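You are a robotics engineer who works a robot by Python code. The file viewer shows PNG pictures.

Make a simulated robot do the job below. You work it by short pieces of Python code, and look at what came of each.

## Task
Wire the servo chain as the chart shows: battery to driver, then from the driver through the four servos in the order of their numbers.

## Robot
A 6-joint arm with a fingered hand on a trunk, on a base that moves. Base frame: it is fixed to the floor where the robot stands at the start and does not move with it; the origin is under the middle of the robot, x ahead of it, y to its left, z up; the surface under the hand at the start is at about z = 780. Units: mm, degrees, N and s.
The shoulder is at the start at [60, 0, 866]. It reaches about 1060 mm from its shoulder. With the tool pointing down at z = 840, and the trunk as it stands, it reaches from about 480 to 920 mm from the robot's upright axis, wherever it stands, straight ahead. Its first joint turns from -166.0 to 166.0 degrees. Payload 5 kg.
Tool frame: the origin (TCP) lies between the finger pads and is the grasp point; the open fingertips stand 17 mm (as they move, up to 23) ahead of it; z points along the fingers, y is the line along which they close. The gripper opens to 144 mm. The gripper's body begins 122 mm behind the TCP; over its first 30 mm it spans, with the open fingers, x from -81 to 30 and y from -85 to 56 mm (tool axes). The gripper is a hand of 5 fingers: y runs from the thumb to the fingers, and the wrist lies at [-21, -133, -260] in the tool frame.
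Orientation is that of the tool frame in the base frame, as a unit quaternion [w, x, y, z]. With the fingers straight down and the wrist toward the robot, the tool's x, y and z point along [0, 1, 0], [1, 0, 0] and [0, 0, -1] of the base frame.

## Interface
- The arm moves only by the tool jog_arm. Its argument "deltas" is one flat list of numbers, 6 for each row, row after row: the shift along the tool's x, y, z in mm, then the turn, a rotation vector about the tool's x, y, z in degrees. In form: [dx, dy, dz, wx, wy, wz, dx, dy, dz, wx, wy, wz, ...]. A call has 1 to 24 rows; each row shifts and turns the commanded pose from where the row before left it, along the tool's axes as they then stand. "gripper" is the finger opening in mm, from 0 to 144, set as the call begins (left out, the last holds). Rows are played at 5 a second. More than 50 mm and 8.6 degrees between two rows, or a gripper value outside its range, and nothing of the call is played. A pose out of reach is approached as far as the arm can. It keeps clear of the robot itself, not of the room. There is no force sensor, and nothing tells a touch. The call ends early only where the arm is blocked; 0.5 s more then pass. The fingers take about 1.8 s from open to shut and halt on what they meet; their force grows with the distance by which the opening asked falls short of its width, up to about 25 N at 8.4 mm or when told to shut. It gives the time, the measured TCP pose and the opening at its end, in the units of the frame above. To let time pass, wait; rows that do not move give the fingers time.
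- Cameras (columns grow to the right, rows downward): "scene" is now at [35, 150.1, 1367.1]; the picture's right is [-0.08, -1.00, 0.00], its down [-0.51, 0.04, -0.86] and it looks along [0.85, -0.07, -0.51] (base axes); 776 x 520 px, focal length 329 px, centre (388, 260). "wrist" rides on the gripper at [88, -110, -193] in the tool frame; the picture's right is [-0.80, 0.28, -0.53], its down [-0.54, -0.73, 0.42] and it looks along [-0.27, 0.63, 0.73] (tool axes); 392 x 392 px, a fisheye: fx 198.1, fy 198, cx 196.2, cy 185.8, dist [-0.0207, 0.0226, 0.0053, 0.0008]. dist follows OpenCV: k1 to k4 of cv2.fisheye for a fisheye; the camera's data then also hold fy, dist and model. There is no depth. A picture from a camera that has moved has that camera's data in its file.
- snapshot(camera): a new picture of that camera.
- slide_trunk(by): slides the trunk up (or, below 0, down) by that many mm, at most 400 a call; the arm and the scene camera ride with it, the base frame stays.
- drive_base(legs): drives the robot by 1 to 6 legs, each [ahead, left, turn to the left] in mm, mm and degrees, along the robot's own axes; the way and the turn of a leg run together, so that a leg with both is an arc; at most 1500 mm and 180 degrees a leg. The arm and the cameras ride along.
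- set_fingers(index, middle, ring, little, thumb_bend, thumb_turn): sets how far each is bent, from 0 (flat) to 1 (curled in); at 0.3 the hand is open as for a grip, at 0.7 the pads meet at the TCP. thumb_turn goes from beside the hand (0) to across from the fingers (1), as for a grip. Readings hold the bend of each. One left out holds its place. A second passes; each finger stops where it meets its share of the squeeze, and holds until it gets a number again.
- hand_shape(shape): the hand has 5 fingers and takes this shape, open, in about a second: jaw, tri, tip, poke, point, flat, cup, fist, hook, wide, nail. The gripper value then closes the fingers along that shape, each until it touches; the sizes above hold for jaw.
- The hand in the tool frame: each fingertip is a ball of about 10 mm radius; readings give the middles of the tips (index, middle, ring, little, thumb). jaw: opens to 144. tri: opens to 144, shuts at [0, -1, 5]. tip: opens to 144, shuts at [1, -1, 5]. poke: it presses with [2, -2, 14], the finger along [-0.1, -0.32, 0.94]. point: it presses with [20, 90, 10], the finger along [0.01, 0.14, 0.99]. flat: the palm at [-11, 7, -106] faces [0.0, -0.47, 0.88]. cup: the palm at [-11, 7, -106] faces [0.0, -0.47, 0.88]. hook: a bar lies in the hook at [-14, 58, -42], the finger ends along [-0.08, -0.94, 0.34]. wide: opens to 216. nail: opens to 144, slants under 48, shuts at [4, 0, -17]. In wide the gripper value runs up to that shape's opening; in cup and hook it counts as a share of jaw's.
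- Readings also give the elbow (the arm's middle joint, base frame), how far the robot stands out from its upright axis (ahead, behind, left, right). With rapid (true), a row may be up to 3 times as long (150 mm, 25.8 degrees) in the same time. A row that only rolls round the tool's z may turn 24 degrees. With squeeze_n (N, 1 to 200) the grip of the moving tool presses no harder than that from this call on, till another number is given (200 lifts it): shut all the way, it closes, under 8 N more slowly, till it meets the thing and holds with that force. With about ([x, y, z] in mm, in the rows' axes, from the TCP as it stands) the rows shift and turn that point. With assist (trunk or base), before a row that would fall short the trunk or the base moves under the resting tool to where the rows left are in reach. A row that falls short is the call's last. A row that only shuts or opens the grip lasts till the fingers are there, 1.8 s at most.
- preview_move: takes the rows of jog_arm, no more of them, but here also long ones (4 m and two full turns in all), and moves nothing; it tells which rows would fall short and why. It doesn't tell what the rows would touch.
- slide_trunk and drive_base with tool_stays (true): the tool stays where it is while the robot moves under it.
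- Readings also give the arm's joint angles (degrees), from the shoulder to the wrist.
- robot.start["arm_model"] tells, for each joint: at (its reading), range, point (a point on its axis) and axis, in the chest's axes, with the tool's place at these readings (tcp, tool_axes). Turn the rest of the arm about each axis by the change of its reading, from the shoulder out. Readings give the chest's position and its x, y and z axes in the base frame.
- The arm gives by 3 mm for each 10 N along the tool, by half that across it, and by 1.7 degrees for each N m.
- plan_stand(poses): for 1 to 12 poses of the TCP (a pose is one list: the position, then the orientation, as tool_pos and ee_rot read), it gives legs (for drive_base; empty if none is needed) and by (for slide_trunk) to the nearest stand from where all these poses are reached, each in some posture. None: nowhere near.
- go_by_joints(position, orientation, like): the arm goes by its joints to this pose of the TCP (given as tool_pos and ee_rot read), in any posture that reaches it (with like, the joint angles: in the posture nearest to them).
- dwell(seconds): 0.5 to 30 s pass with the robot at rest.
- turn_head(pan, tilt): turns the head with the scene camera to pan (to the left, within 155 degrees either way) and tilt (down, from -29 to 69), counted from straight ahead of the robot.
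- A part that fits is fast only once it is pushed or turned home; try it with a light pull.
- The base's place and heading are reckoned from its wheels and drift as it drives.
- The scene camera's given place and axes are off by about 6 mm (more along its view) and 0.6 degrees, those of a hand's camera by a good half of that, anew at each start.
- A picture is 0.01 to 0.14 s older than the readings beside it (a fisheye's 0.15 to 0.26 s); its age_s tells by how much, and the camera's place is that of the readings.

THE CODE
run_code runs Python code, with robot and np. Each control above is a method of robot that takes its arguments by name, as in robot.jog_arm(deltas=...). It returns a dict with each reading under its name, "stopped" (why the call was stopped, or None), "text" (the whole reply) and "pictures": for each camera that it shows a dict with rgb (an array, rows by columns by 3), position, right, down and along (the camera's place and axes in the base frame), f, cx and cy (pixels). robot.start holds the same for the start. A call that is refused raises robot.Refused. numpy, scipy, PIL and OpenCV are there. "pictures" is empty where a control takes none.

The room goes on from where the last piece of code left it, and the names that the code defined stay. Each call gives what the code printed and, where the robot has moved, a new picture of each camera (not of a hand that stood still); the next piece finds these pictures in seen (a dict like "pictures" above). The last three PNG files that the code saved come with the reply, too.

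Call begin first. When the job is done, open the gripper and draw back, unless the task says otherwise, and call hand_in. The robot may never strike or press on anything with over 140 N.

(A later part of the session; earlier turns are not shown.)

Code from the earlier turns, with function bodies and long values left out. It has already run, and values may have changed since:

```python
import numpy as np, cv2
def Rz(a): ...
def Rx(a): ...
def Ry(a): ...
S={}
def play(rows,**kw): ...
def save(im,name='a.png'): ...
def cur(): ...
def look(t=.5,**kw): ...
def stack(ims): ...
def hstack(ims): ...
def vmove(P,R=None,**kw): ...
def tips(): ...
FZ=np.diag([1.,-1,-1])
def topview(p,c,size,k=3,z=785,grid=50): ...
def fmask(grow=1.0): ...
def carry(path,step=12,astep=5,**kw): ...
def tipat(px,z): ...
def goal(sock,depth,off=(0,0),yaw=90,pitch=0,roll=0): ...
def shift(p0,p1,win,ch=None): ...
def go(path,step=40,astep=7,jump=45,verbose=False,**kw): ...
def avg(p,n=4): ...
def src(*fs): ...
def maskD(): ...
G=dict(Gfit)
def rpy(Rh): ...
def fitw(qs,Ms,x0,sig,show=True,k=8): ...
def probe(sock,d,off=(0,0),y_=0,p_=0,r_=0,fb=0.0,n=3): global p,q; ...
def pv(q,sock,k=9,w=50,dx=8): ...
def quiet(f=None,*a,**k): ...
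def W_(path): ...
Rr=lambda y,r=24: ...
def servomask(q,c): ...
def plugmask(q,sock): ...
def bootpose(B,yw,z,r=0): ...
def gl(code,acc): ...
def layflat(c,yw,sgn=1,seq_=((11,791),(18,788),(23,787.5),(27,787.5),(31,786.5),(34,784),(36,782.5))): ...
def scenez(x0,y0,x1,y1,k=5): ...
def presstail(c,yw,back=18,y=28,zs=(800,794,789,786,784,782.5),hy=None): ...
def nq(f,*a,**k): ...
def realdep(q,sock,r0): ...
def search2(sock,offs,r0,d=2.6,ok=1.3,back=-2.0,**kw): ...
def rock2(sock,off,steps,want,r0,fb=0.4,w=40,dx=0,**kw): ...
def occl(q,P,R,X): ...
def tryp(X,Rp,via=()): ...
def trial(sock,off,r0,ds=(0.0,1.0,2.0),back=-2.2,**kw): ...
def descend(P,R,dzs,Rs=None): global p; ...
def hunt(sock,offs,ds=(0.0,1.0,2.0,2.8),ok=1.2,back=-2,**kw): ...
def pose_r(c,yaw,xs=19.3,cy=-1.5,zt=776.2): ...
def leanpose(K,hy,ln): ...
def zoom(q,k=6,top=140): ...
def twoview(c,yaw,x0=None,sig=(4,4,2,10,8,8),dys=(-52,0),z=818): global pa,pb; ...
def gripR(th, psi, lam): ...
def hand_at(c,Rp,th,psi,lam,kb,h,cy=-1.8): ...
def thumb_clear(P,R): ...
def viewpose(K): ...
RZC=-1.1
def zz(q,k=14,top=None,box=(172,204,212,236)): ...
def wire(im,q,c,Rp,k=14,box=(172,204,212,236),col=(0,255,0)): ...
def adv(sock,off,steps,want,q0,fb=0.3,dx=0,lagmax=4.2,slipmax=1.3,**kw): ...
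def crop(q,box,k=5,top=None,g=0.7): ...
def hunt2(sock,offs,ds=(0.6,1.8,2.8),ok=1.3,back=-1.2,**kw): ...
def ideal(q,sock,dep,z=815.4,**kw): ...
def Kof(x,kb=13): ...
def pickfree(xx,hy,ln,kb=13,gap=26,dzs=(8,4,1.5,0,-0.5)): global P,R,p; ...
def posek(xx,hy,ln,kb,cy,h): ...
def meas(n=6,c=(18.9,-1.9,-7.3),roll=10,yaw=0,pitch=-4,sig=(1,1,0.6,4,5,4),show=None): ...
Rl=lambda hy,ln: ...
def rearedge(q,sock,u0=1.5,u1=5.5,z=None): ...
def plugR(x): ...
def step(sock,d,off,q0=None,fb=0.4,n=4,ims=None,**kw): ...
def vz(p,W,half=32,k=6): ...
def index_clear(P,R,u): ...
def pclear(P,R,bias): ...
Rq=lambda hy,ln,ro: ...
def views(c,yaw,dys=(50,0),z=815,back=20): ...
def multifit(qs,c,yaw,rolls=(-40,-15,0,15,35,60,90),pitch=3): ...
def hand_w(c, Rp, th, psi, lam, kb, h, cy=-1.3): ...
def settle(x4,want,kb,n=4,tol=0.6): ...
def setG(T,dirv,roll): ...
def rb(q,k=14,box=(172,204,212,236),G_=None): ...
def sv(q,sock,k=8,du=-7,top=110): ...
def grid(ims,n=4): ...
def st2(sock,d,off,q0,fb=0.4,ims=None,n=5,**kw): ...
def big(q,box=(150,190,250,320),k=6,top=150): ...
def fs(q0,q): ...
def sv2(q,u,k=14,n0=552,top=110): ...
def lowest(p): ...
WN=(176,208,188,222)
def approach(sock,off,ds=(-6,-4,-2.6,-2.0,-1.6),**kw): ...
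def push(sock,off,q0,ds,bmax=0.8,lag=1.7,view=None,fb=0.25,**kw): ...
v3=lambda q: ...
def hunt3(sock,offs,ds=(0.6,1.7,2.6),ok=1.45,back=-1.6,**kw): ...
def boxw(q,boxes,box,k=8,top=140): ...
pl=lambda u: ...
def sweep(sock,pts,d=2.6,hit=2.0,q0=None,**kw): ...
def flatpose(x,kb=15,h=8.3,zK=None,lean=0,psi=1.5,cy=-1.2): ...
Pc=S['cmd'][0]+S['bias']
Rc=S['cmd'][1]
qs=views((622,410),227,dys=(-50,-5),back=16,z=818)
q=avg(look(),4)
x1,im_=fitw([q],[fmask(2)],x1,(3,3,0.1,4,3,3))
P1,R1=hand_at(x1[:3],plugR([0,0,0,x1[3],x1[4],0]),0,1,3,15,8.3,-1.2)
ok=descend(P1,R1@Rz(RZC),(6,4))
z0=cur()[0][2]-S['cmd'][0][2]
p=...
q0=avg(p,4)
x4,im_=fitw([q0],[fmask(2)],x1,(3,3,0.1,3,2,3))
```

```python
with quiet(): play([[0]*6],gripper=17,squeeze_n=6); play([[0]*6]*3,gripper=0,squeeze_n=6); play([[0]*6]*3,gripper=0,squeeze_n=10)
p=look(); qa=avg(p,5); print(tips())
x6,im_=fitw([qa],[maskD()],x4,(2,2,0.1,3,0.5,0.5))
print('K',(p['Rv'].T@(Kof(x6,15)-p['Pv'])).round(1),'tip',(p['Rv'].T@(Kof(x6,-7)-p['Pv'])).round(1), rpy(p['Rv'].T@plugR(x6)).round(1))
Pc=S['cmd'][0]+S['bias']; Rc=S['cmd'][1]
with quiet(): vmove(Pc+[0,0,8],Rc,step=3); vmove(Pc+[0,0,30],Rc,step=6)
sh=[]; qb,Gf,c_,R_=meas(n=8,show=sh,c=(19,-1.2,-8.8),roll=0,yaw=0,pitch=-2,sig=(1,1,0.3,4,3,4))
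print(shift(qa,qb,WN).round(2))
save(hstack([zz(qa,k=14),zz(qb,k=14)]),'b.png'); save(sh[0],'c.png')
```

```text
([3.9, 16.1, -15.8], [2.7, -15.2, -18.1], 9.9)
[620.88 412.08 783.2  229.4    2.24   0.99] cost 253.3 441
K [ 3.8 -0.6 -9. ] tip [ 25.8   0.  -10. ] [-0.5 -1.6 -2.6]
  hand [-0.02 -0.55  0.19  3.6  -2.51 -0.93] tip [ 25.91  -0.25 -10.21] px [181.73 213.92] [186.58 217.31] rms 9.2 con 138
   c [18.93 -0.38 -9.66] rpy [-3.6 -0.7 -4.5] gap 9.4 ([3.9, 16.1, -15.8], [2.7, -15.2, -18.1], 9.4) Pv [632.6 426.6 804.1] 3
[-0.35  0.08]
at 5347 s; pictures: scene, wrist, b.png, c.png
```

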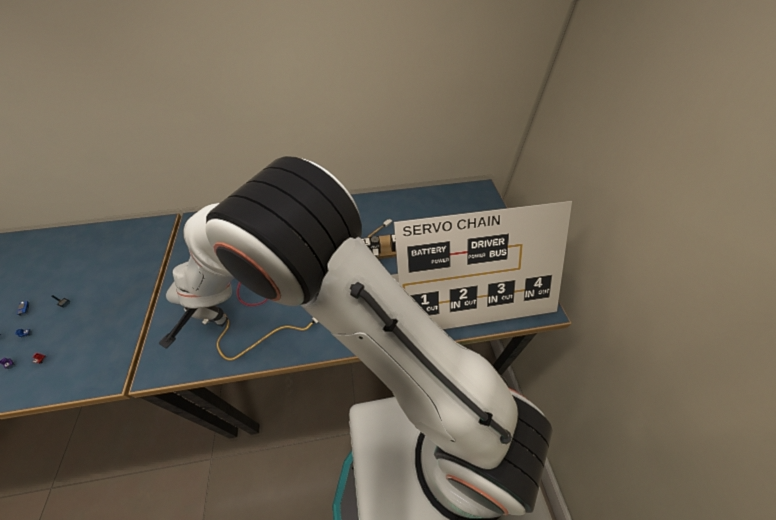

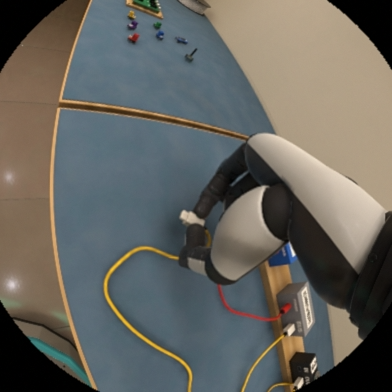

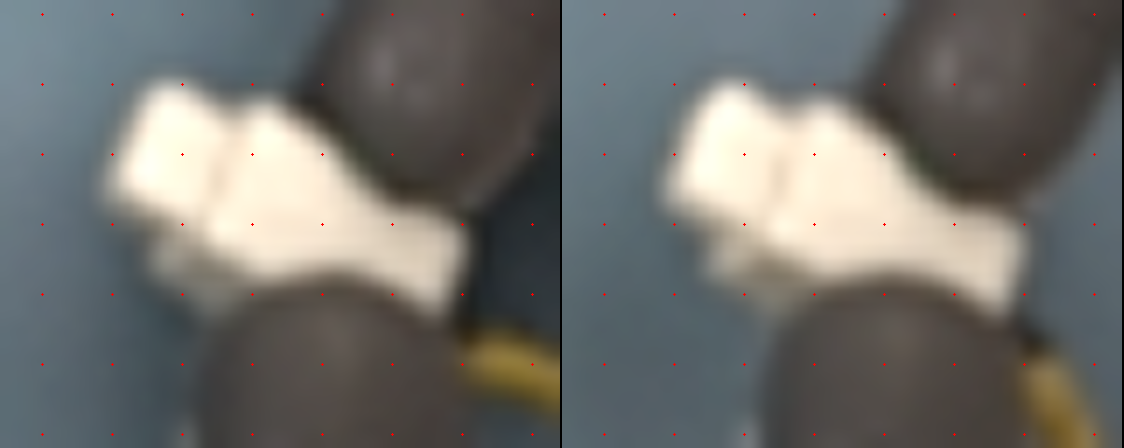

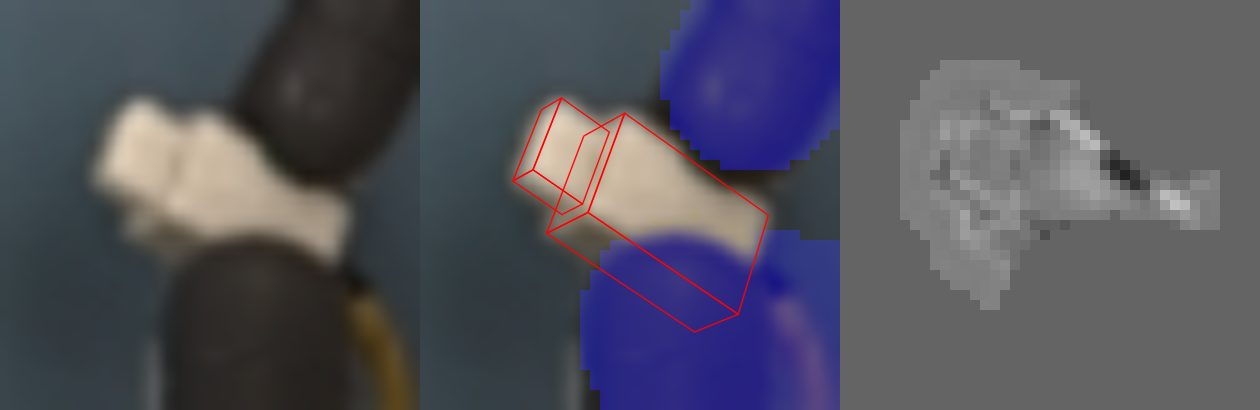

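```python
G['T']=np.array([25.85,-0.05,-9.8]); G['R']=Rx(1)@FZ@Rz(-1.3)@Ry(-2.3)
path=[((650,420,870),Rl(212,5)),((700,400,1000),Rl(190,3)),((760,380,1150),Rl(170,2)),((790,370,1262),Rl(155,2))]
print(W_([(np.array(a,float)-S['bias'],b) for a,b in path]))
with quiet(): vmove(*path[0],step=8,astep=3); ok=carry(path[1:],step=12,astep=3)
print(ok,S['r']['finger_gap']); robot.dwell(seconds=1.5)
s1=scenez(100,60,400,380,2)
path=[((800,360,1185),Rl(155,0)),((885,385,1095),Rl(140,0)),((965,450,985),Rl(120,0)),((1005,535,925),Rl(105,2)),((1100,567,895),Rl(98,3))]
if ok:
    with quiet(): ok=carry(path,step=11,astep=3)
p=look(); S['bias']=p['Pv']-S['cmd'][0]; print(ok,S['r']['finger_gap'],p['nf'])
save(hstack([s1,scenez(240,190,440,380,3)]),'e.png')
```

```text
(True, 0.0, {})
True 9.4
True 9.3 4
at 5375 s; pictures: scene, wrist, e.png
```

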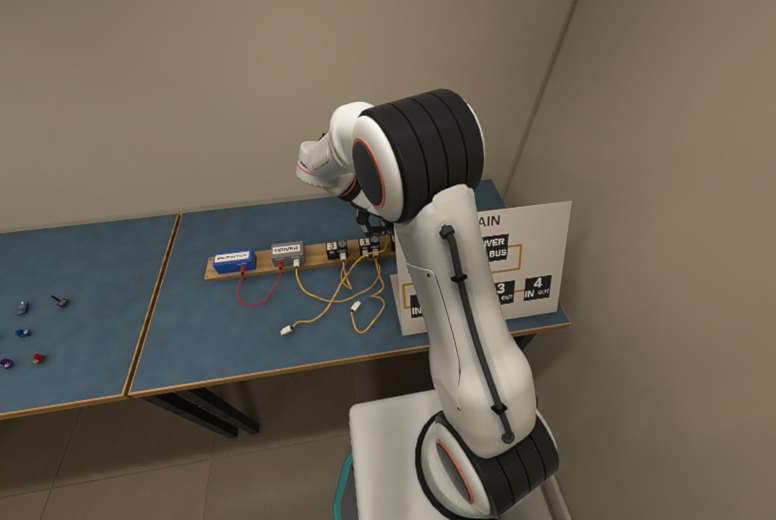

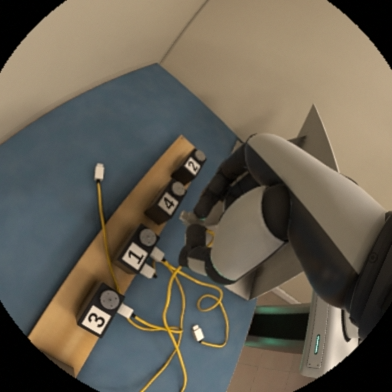

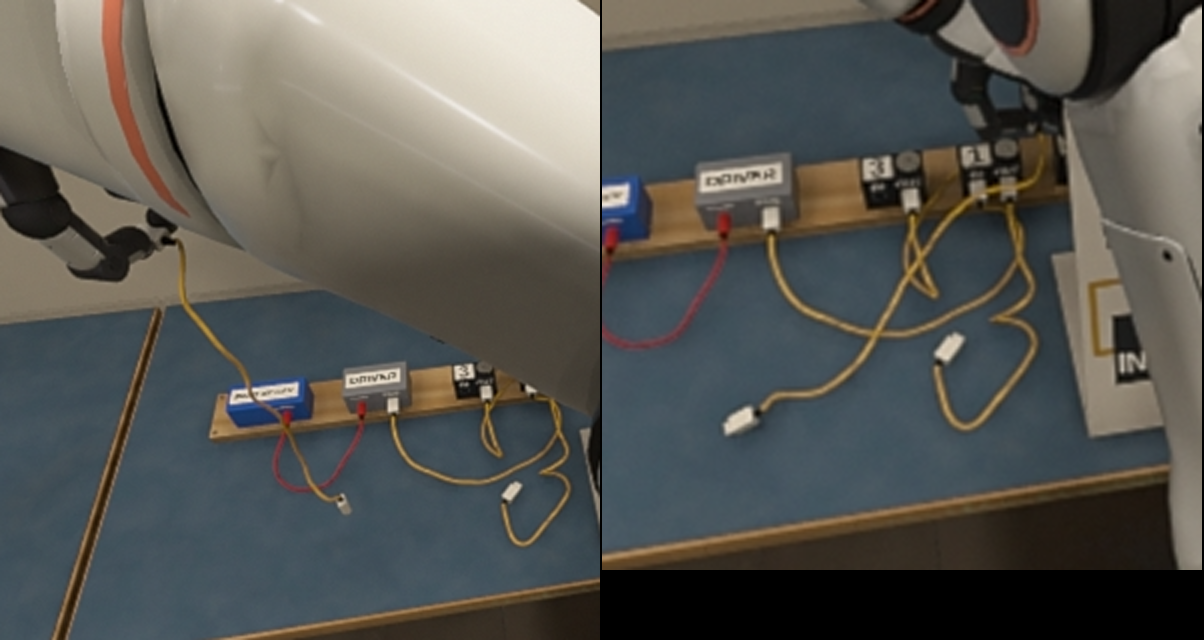

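```python
Pg,Rg=goal('2O',-13,off=(0,-0.6),pitch=0.5)
with quiet(): ok=carry([((1180,570,885),Rl(95,3)),((1255,562,875),Rl(90,4))],step=9,astep=3)
p=look(); S['bias']=p['Pv']-S['cmd'][0]; print(ok,p['nf'],S['bias'])
sh=[]; qd,Gf,c_,R_=meas(n=8,show=sh,c=(18.9,-0.3,-9.5),roll=-1,yaw=-1,pitch=-2.3,sig=(1,1,0.3,4,3,4))
if ok:
    with quiet(): ok=carry([(Pg+[0,12,48],Rg),(Pg+[0,0,25],Rg)],step=6,astep=2)
    p=look(); S['bias']=p['Pv']-S['cmd'][0]
if ok: ok=descend(Pg,Rg@Rz(RZC),(14,6,2,0))
qe,Gf,c_,R_=meas(n=8,show=sh,c=(18.9,-0.3,-9.5),roll=-1,yaw=-1,pitch=-2.3,sig=(1,1,0.3,4,3,4))
save(hstack([zz(qb,k=11),zz(qd,k=11),zz(qe,k=11)]),'b.png'); save(stack(sh),'c.png')
```

```text
True 3 [ -0.298076   -15.28830804   8.66203222]
  hand [ 0.89  0.89 -0.01  7.92  1.24 -0.82] tip [26.81 -0.77 -9.31] px [180.53 214.14] [185.56 217.49] rms 5.6 con 20
   c [19.81 -0.98 -9.19] rpy [-8.9 -1.6 -1.2] gap 9.3 ([4.8, 14.1, -15.7], [2.7, -15.2, -18.1], 9.3) Pv [1254.5  558.6  876.4] 3
14 [ 0.56 -0.11  0.36] [-0.33 -0.16 -1.33] 2 9.3
6 [ 0.34  0.31 -0.35] [-0.36 -0.23 -1.26] 2 9.3
2 [ 0.65 -0.11 -0.34] [-0.26 -0.21 -1.23] 2 9.3
0 [-0.45 -0.55 -0.14] [-0.32 -0.07 -1.31] 2 9.3
  hand [ 0.54  0.99 -0.11  0.88 -2.38  0.35] tip [ 26.4   -1.27 -10.64] px [181.25 214.32] [186.13 217.7 ] rms 3.6 con 36
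   c [ 19.42  -1.36 -10.07] rpy [-1.9 -0.6 -4.7] gap 9.3 ([4.8, 14.1, -15.7], [2.7, -15.2, -18.1], 9.3) Pv [1266.4  528.3  807.2] 2
at 5389 s; pictures: scene, wrist, b.png, c.png
```

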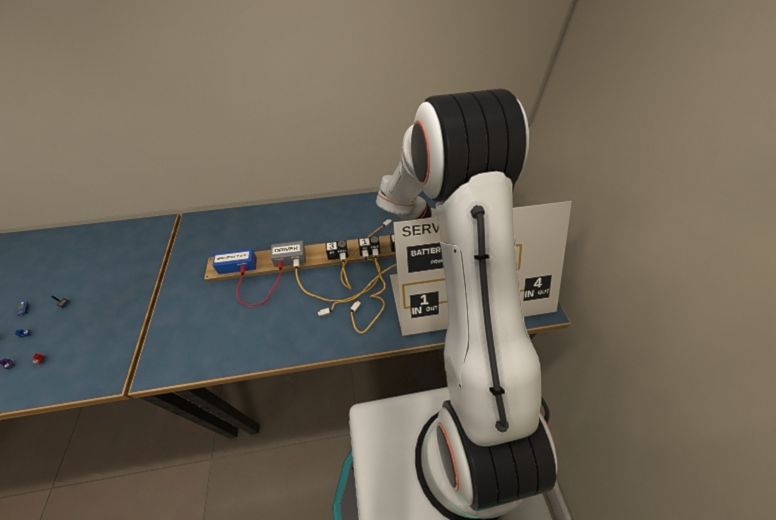

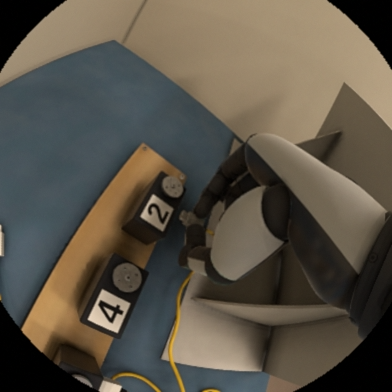

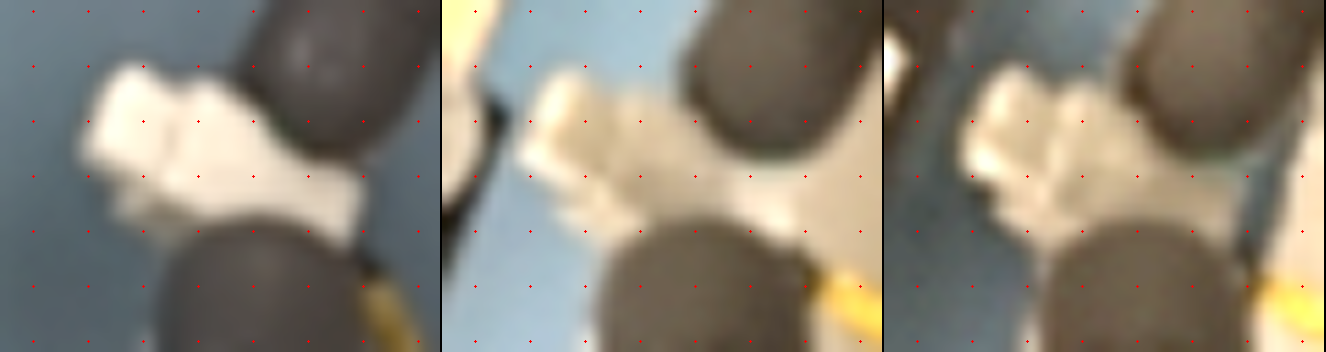

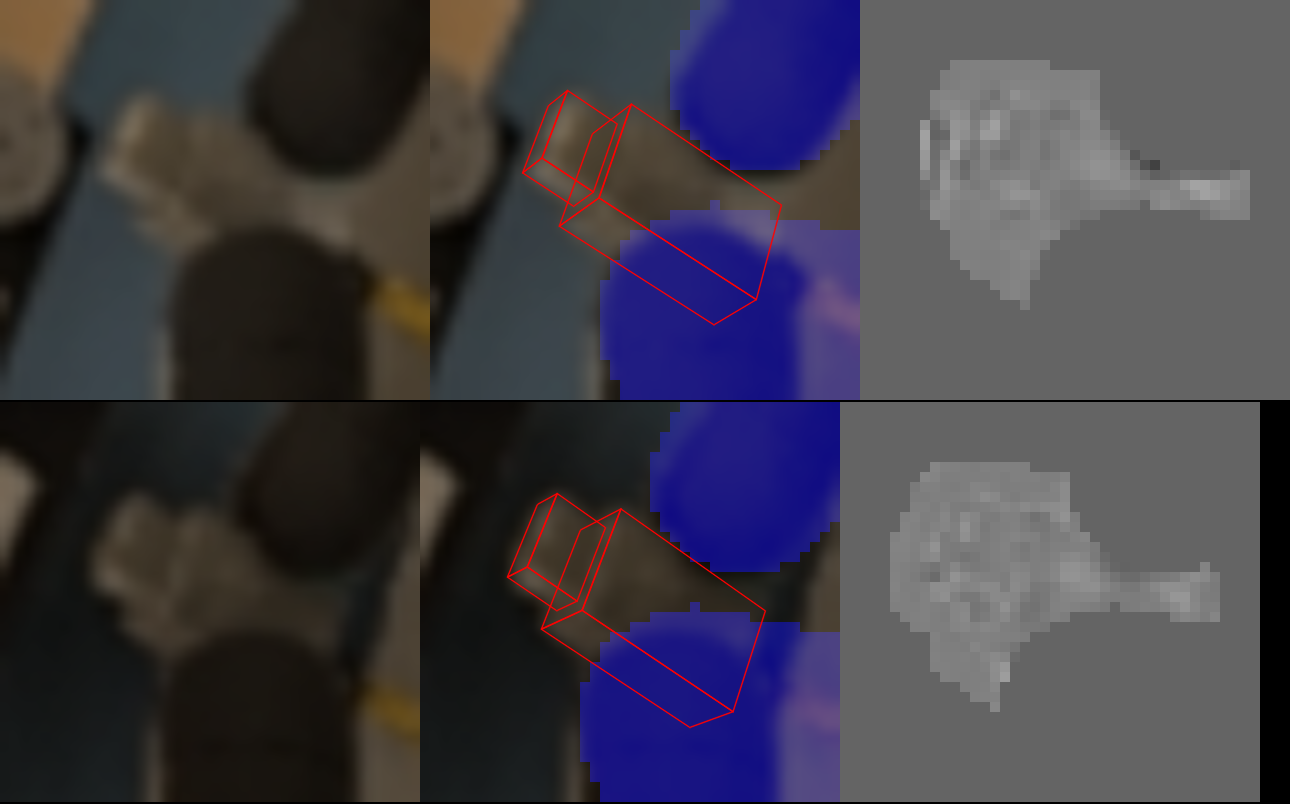

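```python
G['T']=np.array(tipat((181.25,214.32),-9.25)); print(G['T']); G['R']=Rx(1.5)@FZ@Rz(-0.5)@Ry(-1.5)
ref=qe; seq=[]; off=(0,-0.6); S['off']=off; S['kw']=dict(p_=1.5); WBOOT=(203,225,211,234)
q0=approach('2O',off,ds=(-9,-6,-4,-2.6,-2,-1.5),p_=1.5)
real,q=push('2O',off,q0,(-0.3,0.7,1.6,2.4,3.2),bmax=0.8,p_=1.5)
```

```text
[25.93008379 -0.44725664 -9.25      ]
at [ 0.27 -0.84 -0.84]
-0.3 [-0.4  0.3 -0.2] boot [-0.34 -0.02] th [-0.  -0.3] real 0.6 ([4.5, 15.1, -15.8], [3.6, -14.9, -18.4], 8.0)
0.7 [-0.7  1.  -0.8] boot [0.04 0.26] th [-0.  -0.6] real 0.8 ([4.5, 15.1, -15.8], [3.6, -14.9, -18.4], 8.0)
1.6 [-0.2  1.3 -0.5] boot [0.07 0.14] th [ 0.1 -0.5] real 1.2 ([3.6, 15.1, -15.1], [2.9, -15.1, -17.5], 7.9)
2.4 [ 0.5  2.  -0.3] boot [ 0.67 -0.09] th [ 0.9 -0.3] real 1.4 ([3.6, 15.1, -15.1], [2.9, -15.1, -17.5], 7.6)
3.2 [ 0.4  2.4 -0.7] boot [ 0.69 -0.14] th [ 0.9 -0.1] real 1.8 ([3.6, 15.1, -15.1], [2.9, -15.1, -17.5], 7.6)
at 5402 s; pictures: scene, wrist, a.png, b.png
```

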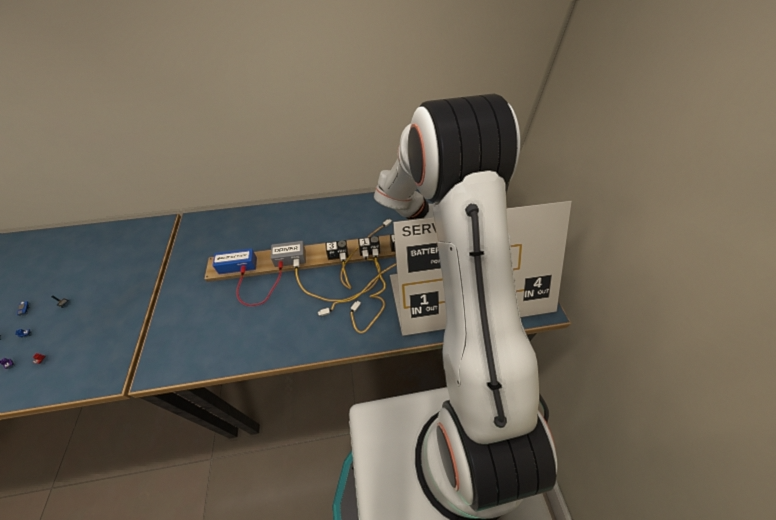

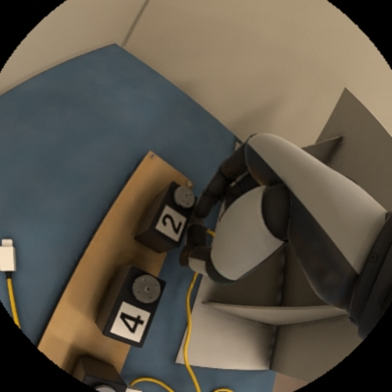

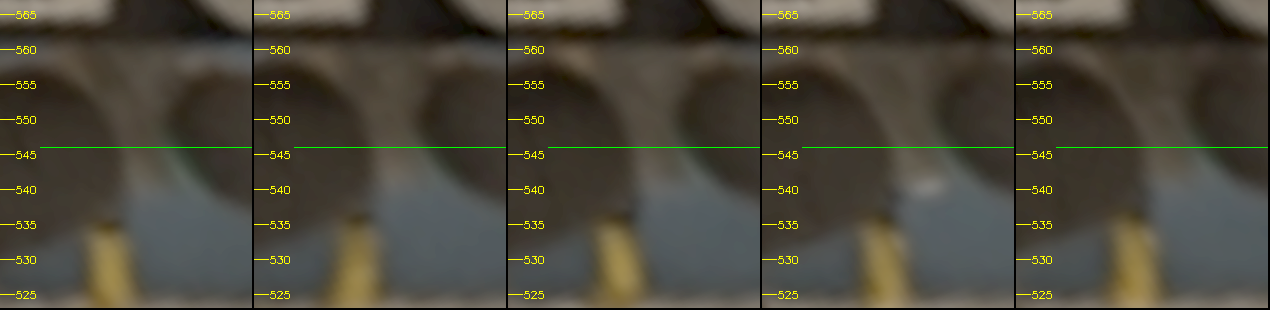

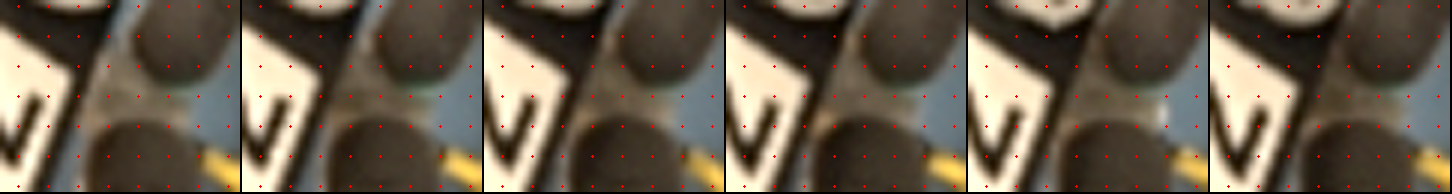

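```python
with quiet(): play([[0]*6]*2,gripper=0,squeeze_n=13)
real,q=push('2O',(0.1,-0.6),q0,((3.6,1.5),(4.0,-1.5),(4.6,0)),bmax=1.5,lag=2.6,p_=1.0)
```

```text
3.6 [ 0.8  3.5 -0.7] boot [ 0.53 -0.16] th [ 0.8 -0.3] real 3.0 ([4.4, 14.8, -15.4], [2.9, -15.1, -17.5], 8.3)
4.0 [ 0.3  3.3 -0.7] boot [ 0.62 -0.18] th [ 0.7 -0.3] real 2.8 ([4.4, 14.8, -15.4], [2.9, -15.1, -17.5], 8.3)
4.6 [ 0.2  3.9 -0.7] boot [0.5  0.03] th [ 0.9 -0.4] real 3.3 ([4.4, 14.8, -15.4], [2.9, -15.1, -17.5], 8.3)
at 5406 s; pictures: scene, wrist, a.png, b.png
```

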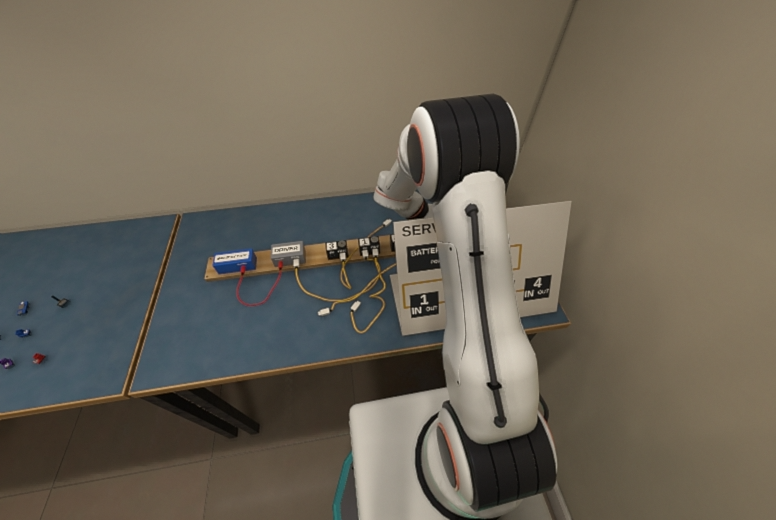

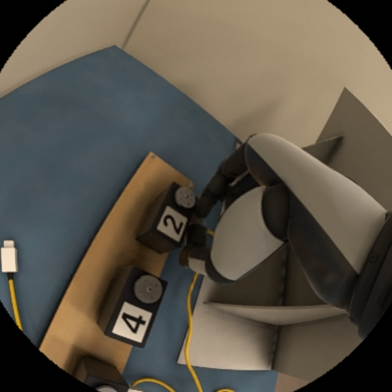

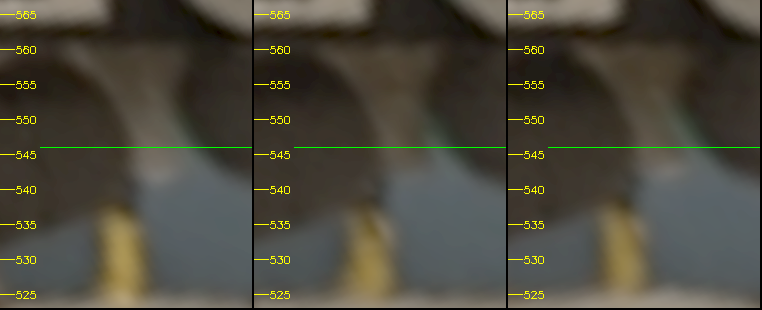

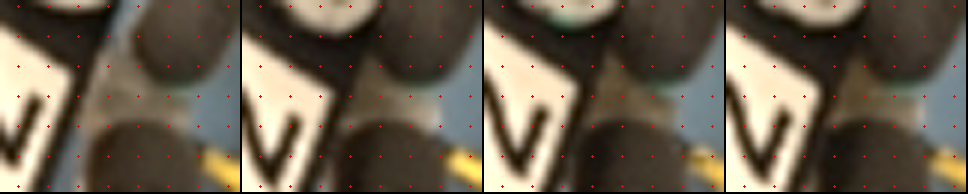

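```python
with quiet(): play([[0]*6]*2,gripper=0,squeeze_n=20)
real,q=push('2O',(0.1,-0.6),q0,((5.5,1.5),(6.4,-1),(7.3,1.5),(8.2,-1),(9.0,1.5),(9.7,-1),(10.3,0.5)),bmax=3.0,lag=4.2,p_=0.5,fb=0.15)
```

```text
5.5 [0.4 3.8 0.2] boot [ 0.17 -1.53] th [ 0.6 -1. ] real 4.4 ([5.8, 14.2, -16.2], [3.0, -13.9, -18.4], 8.1)
6.4 [ 0.5  4.4 -0.2] boot [-0.04 -0.24] th [ 0.7 -1.1] real 4.6 ([4.2, 15.7, -15.9], [3.0, -13.9, -18.4], 7.8)
7.3 [-0.1  5.4  0.3] boot [0.73 0.58] th [ 0.6 -0.5] real 4.4 ([4.1, 14.3, -16.8], [3.9, -15.2, -18.0], 7.8)
8.2 [0.2 6.6 0.2] boot [0.8  0.45] th [ 0.  -0.6] real 5.5 ([4.1, 14.3, -16.8], [3.2, -14.4, -18.0], 7.9)
9.0 [-0.4  7.4 -0.3] boot [-0.02  0.83] th [-0.3 -1. ] real 7.0 ([4.1, 14.3, -16.8], [4.9, -14.7, -17.9], 8.0)
9.7 [-0.2  7.9  0.1] boot [0.73 1.02] th [ 0.9 -0.3] real 6.6 ([4.1, 14.3, -16.8], [4.9, -14.7, -17.9], 8.0)
10.3 [-0.2  7.9 -0. ] boot [0.54 1.1 ] th [ 0.  -0.8] real 6.8 ([4.1, 14.3, -16.8], [4.9, -14.7, -17.9], 8.0)
at 5415 s; pictures: scene, wrist, a.png, b.png
```

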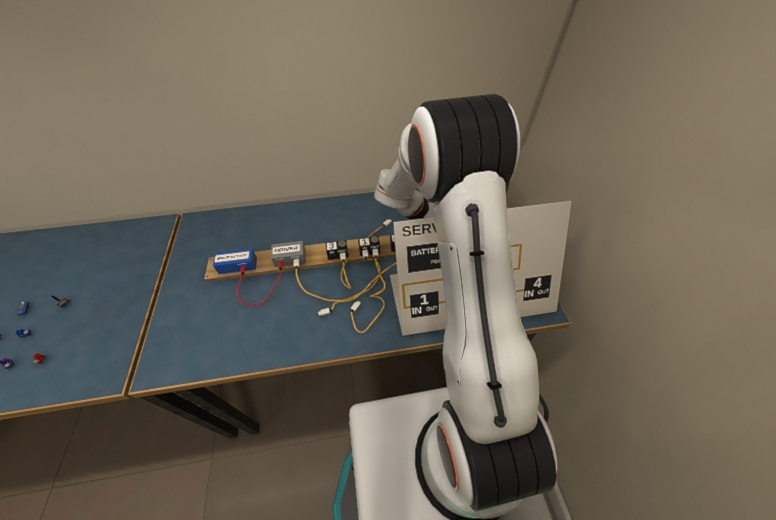

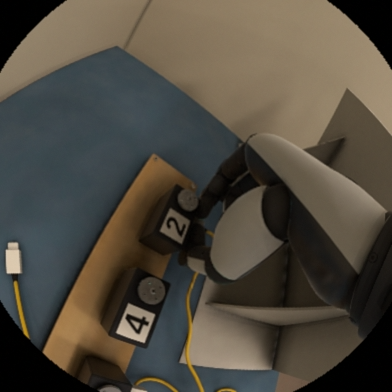

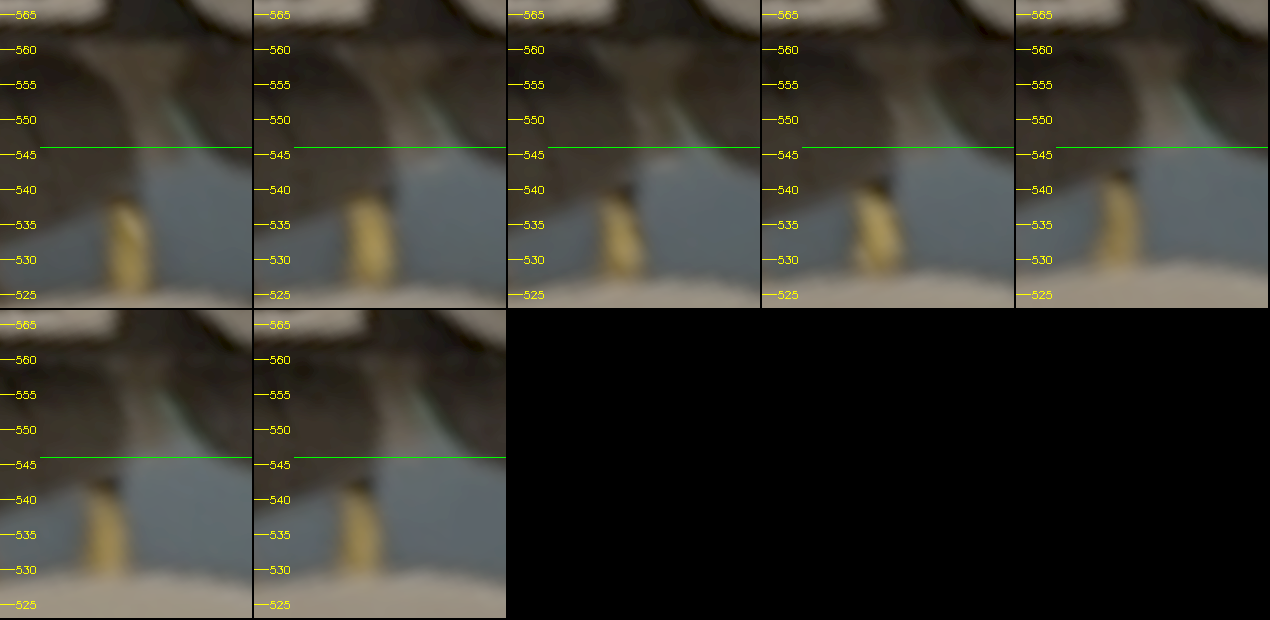

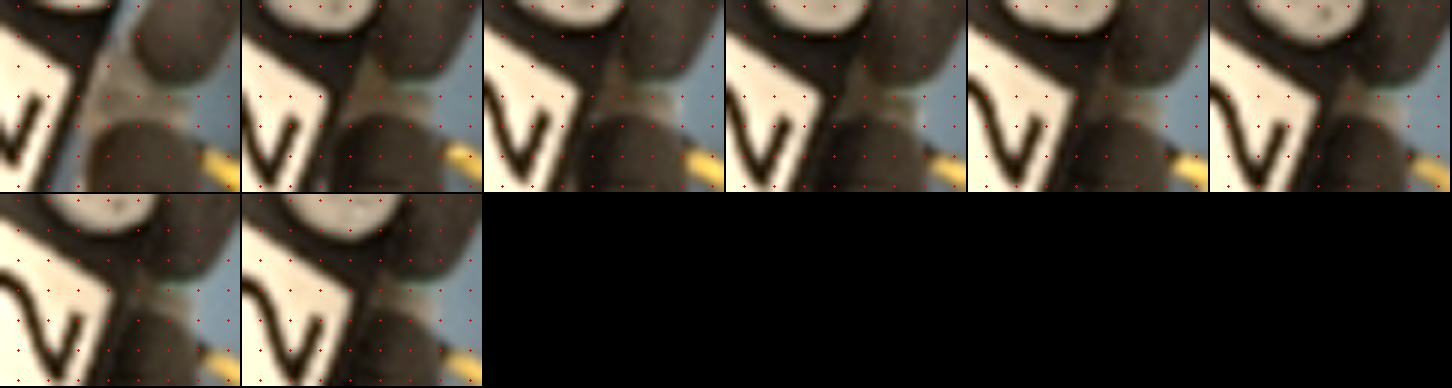

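```python
import inspect
for nme in ['probe','step','approach','push','goal','verify','pickrev','descend','hand_at']:
    print('-----',nme); 
    try: src(globals()[nme])
    except Exception as e: print(e)
```

```text
----- probe
def probe (sock, d, off=(0, 0), y_=0, p_=0, r_=0, fb=0.0, n=3) :
    _=goal(sock,d,off=off,yaw=(90+y_),pitch=p_,roll=r_); P=_0; R=_1; vmove(P,(R@Rz(RZC)),step=1.2,astep=1.5); p=look(); seq.append(p); e=tiperr(p,sock); want=((P+(R@G['T']))-SOCK[sock]); S['bias']=(S['bias']+((fb*np.clip((e-want),-0.8,0.8))*np.array((1, 0, 1)))); q=avg(p,n); print((d,off,y_,p_,r_),'tip',e.round(2),'rot',rvec(p['Rv'],R).round(1),'th',shift(ref,q,WTHb).round(2),'ix',shift(ref,q,WIXb).round(2),'boot',shift(ref,q,WBOOT).round(2),'gap',S['r']['finger_gap']); return e
----- step
def step (sock, d, off, q0=None, fb=0.4, n=4, ims=None, **kw) :
    BEFORE_WITH; quiet(); e=probe(*(sock,d),**{('off', 'fb', 'n'):off,fb,1}+*kw); None(None,None); L70:; q=avg(seq[-1],n); s=('%.1f tip %s rear %.2f'%(d,e.round(1),rearedge(*[q,sock]+*S.get('ru',(1.5, 5.5)),**))); b_=np.zeros(2); if_none q0 ->L370; b_=shift(q0,q,WBOOT); s=(s+=(' b %s real %.2f'%(b_.round(2),(e[1]-(1.15*(b_@[0.88,0.47])))))); L370:; print(s,tips()); if_none ims ->L470; ims.append(pv(q,sock,dx=0,w=36,k=7)); L470:; return (e,q,b_); PUSH_EXC_INFO; WITH_EXCEPT_START; if_true ? ->L496; RERAISE; L496:; POP_EXCEPT; goto L70; POP_EXCEPT; RERAISE
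----- approach
def approach (sock, off, ds=(-6, -4, -2.6, -2.0, -1.6), **kw) :
    L6:<ds>; d=next(ds) else L86; BEFORE_WITH; quiet(); e=probe(*(sock,d),**{('off', 'fb', 'n'):off,0.5,1}+*kw); None(None,None); goto L6; L86:; print('at',e.round(2)); return avg(seq[-1],8); PUSH_EXC_INFO; WITH_EXCEPT_START; if_true ? ->L200; RERAISE; L200:; POP_EXCEPT; goto L6; POP_EXCEPT; RERAISE
----- push
def push (sock, off, q0, ds, bmax=0.8, lag=1.7, view=None, fb=0.25, **kw) :
    ims=[]; zs=[]; L14:<ds>; d=next(ds) else L708; kw2=dict(kw); if_false isinstance(d,tuple) ->L150; kw2['r_']=(kw.get('r_',0)+d[1]); d=d[0]; L150:; BEFORE_WITH; quiet(); e=probe(*(sock,d),**{('off', 'fb', 'n'):off,fb,1}+*kw2); None(None,None); L218:; q=avg(seq[-1],6); b_=shift(q0,q,WBOOT); real=(e[1]-(1.15*(b_@[0.88,0.47]))); print(d,e.round(1),'boot',b_.round(2),'th',shift(q0,q,WTH2).round(1),('real %.1f'%real),tips()); if_false view ->L546; goto L568; L546:<view(q)>; L568:<pv(q,sock,dx=0,w=36,k=7)>; view(q)(pv(q,sock,dx=0,w=36,k=7)); zs.append(zz(q,k=6,top=100)); if_true (np.hypot(*b_,**)>bmax) ->L704; if_true ((d-e[1])>lag) ->L704; goto L14; L704:<ims.append>; ims.append; goto L712; L708:; L712:; save(grid(ims,5),'a.png'); save(grid(([zz(q0,k=6,top=100)]+zs),6),'b.png'); return (real,q); PUSH_EXC_INFO; WITH_EXCEPT_START; if_true ? ->L852; RERAISE; L852:; POP_EXCEPT; goto L218; POP_EXCEPT; RERAISE
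----- goal
def goal (sock, depth, off=(0, 0), yaw=90, pitch=0, roll=0) :
    Rp=((Rz(yaw)@Ry(pitch))@Rx(roll)); R=(Rp@G['R'].T); tip=((SOCK[sock]+np.array([off[0],0,off[1]]))+(Rp[(None:None,0)]*depth)); return ((tip-(R@G['T'])),R)
----- verify
def verify (sock, views=None) :
    u=SOCK[sock][0]; ps=[]; if_true views ->L104; views; L104:; L106:; _=next([(((u+62),600,885),135),(((u+46),600,885),150),(((u+110),590,885),115)]) else L288; P=_0; yaw=_1; if_true go([((np.array(P)-S['bias']),yawR(yaw))],step=25) ->L232; goto L106; L232:; ps.append(st('v')); goto L106; L288:; x=fit_sock(ps,sock,x0=(7, 0, 0, 0),masks=([fmask(2)]*len(ps))); sockview(ps,sock,k=8); return (x,ps)
----- pickrev
def pickrev (c, yaw, back=11, sq=6, gap=23, press=0.7) :
    R=yawR(((yaw+180)-1.5)); a=np.radians(yaw); K=(np.array([c[0],c[1],783.1])-(back*np.array([np.cos(a),np.sin(a),0]))); P=(K-(R@np.array((4.5, -1, -7.8)))); BEFORE_WITH; quiet(); vmove((P+(0, 0, 25)),R,step=10,astep=4,gripper=gap,squeeze_n=200); p=look(); S['bias']=(p['Pv']-S['cmd'][0]); vmove((P+(0, 0, 10)),R,step=5); p=look(); S['bias']=(p['Pv']-S['cmd'][0]); None(None,None); L570:; print('nf',p['nf'],(p['Pv']-P).round(1)); ims=[cv2.resize(p['rgb'][(175:275,140:240)],None,fx=4,fy=4,interpolation=cv2.INTER_CUBIC)]; BEFORE_WITH; quiet(); vmove((P+(0, 0, 3)),R,step=3); None(None,None); L814:; z0=(cur()[0][2]-S['cmd'][0][2]); L882:<(1.5, 0.3, -0.7, -1.7, -2.7)>; dz=next((1.5, 0.3, -0.7, -1.7, -2.7)) else L1172; BEFORE_WITH; quiet(); vmove((P+[0,0,dz]),R,step=1.5); p=look(); None(None,None); L980:; lag=((cur()[0][2]-S['cmd'][0][2])-z0); print(dz,(p['Pv']-P).round(2),('lag %.2f'%lag),p['nf']); if_true (dz<=(-press+0.01)) ->L1152; goto L882; L1152:; if_true (lag>0.9) ->L1168; goto L882; L1168:; goto L1176; L1172:; L1176:; ims.append(cv2.resize(p['rgb'][(175:275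,140:240)],None,fx=4,fy=4,interpolation=cv2.INTER_CUBIC)); play([([0]*6)],gripper=0,squeeze_n=sq); print('gap',S['r']['finger_gap']); BEFORE_WITH; quiet(); rel((0, 0, 4),step=2); rel((0, 0, 10),step=4); p=look(); None(None,None); L1478:; print('gap',S['r']['finger_gap']); ims.append(cv2.resize(p['rgb'][(175:275,140:240)],None,fx=4,fy=4,interpolation=cv2.INTER_CUBIC)); save(hstack(ims),'a.png'); return p; PUSH_EXC_INFO; WITH_EXCEPT_START; if_true ? ->L1714; RERAISE; L1714:; POP_EXCEPT; goto L570; POP_EXCEPT; RERAISE; PUSH_EXC_INFO; WITH_EXCEPT_START; if_true ? ->L1750; RERAISE; L1750:; POP_EXCEPT; goto L814; POP_EXCEPT; RERAISE; PUSH_EXC_INFO; WITH_EXCEPT_START; if_true ? ->L1786; RERAISE; L1786:; POP_EXCEPT; goto L980; POP_EXCEPT; RERAISE; PUSH_EXC_INFO; WITH_EXCEPT_START; if_true ? ->L1822; RERAISE; L1822:; POP_EXCEPT; goto L1478; POP_EXCEPT; RERAISE
----- descend
def descend (P, R, dzs, Rs=None) :
    L24:<enumerate(dzs)>; _=next(enumerate(dzs)) else L510; i=_0; dz=_1; if_not_none Rs ->L44; goto L50; L44:<R>; L50:<Rs[i]>; R_=Rs[i]; BEFORE_WITH; quiet(); vmove((P+[0,0,dz]),R_,step=4,astep=1.5); p=look(); None(None,None); L146:<R>; e=((p['Pv']-P)-[0,0,dz]); print(dz,e.round(2),rvec(p['Rv'],R_).round(2),p['nf'],S['r']['finger_gap']); if_false (np.abs(e).max()>3) ->L420; R; return False; L420:; S['bias']=(S['bias']+(0.7*np.clip(e,-2,2))); goto L24; L510:; return True; PUSH_EXC_INFO; WITH_EXCEPT_START; if_true ? ->L534; RERAISE; L534:; POP_EXCEPT; goto L146; POP_EXCEPT; RERAISE
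----- hand_at
def hand_at (c, Rp, th, psi, lam, kb, h, cy=-1.8) :
    R=(Rp@gripR(th,psi,lam)); K=(np.array(c,float)-(kb*Rp[(None:None,0)])); return ((K-(R@np.array([3.7,cy,-h]))),R)
at 5415 s; pictures: none, as the robot has not moved
```

```python
print(S['r']['finger_gap'],tips())
ims=[]
for d in (9.4,8.5):
    with quiet(): e=probe('2O',d,off=(0.1,-0.6),p_=0.5,fb=0.0,n=1)
    print(d,e.round(2))
ims.append(pv(avg(seq[-1],3),'2O',dx=0,w=36,k=7))
with quiet():
    play([[0]*6]*3,gripper=0,squeeze_n=6)
    play([[0]*6]*3,gripper=17,squeeze_n=6)
    p=look()
print(S['r']['finger_gap'],p['Pv'].round(1))
ims.append(pv(avg(p,3),'2O',dx=0,w=36,k=7))
P0,R0=S['cmd']
for dz in (2,5,9,14):
    with quiet():
        vmove(P0+S['bias']+[0,0,dz],R0,step=2); p=look()
    print(dz,(p['Pv']-P0-S['bias']).round(1))
    ims.append(pv(avg(p,2),'2O',dx=0,w=36,k=7))
save(grid(ims,3),'a.png')
```

```text
8.0 ([4.1, 14.3, -16.8], [4.9, -14.7, -17.9], 8.0)
9.4 [-0.3   8.01 -0.04]
8.5 [-0.4   7.86 -0.13]
16.0 [1267.4  550.4  806. ]
2 [-0.2 -0.1  0.8]
5 [-0.8 -0.2  3.8]
9 [-0.5  0.5  8.8]
14 [-0.7  0.1 13.1]
at 5425 s; pictures: scene, wrist, a.png
```

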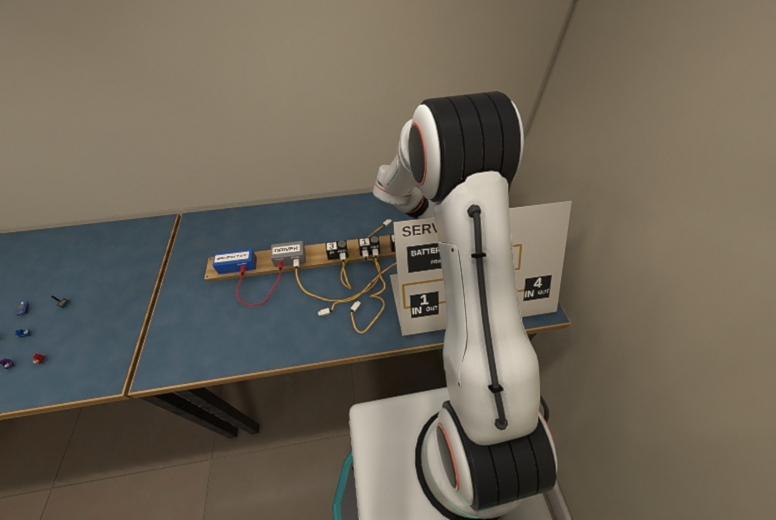

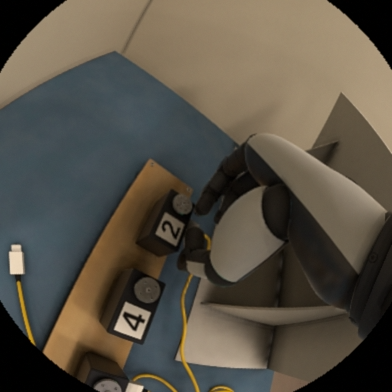

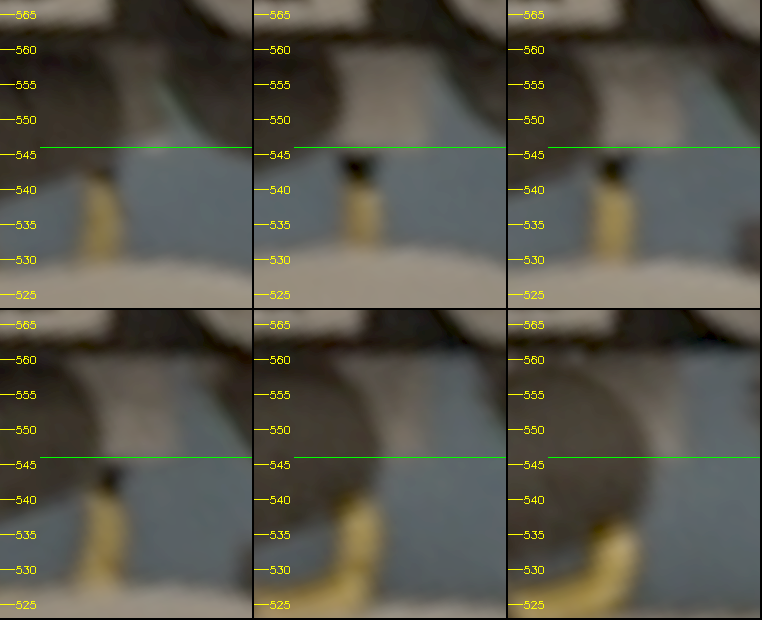

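```python
P0,R0=S['cmd']; Pv=P0+S['bias']; print(Pv.round(1))
ok=carry([(Pv+[0,3,14],R0),(Pv+[0,14,34],R0),(np.array([1266,585,885.]),R0)],step=8)
print(ok)
p=look(); q=avg(p,3); print(p['Pv'].round(1))
save(topview(q,(1180,530),300,k=3,z=800),'a.png')
```

```text
[1267.   550.3  821.2]
!! off [  0.3 -16.7   8.9] None
!! off [  1.5 -18.1   6.6] None
!! off [  0.5 -18.2   8.9] None
True
[1265.7  584.9  884.2]
Traceback (most recent call last):
  File "code727", line 5, in <module>
    save(topview(q,(1180,530),300,k=3,z=800),'a.png')
         ~~~~~~~^^^^^^^^^^^^^^^^^^^^^^^^^^^^
  File "code42", line 5, in topview
    im=rect(p,(c[0],c[1],z),size,k,ay=(0,-1,0),gamma=.8)
TypeError: 'int' object is not subscriptable
at 5429 s; pictures: scene, wrist
```

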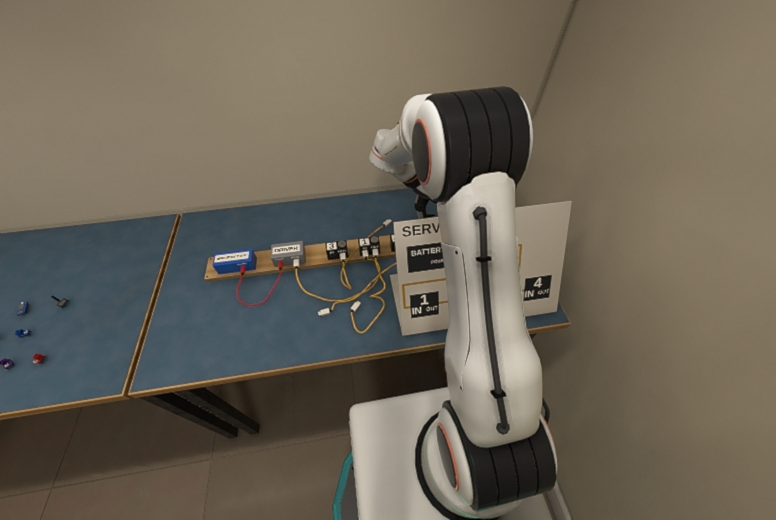

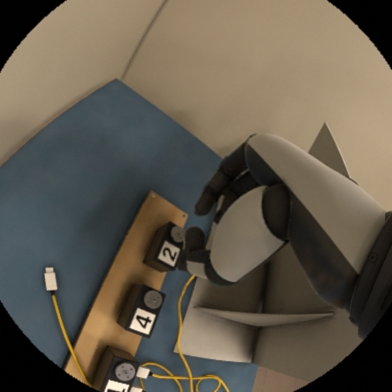

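```python
ok=carry([(np.array([1200,590,890.]),Rl(90,0)),(np.array([1060,580,900.]),Rl(90,0))],step=25)
p=look(); q1=avg(p,3); print(p['Pv'].round(1))
ok=ok and carry([(np.array([1020,480,900.]),Rl(90,0))],step=25)
p=look(); q2=avg(p,3); print(p['Pv'].round(1))
save(topview(q2,(1000,470),(380,300),k=3,z=783),'a.png')
save(scenez(270,220,420,350,k=7),'b.png')
```

```text
!! off [  2.1 -14.3   6.9] None
!! off [  0.5 -11.4   7.3] None
[1060.1  584.4  898.1]
!! off [ -2.7 -10.9   7.3] None
[1016.7  485.9  899.2]
at 5434 s; pictures: scene, wrist, a.png, b.png
```

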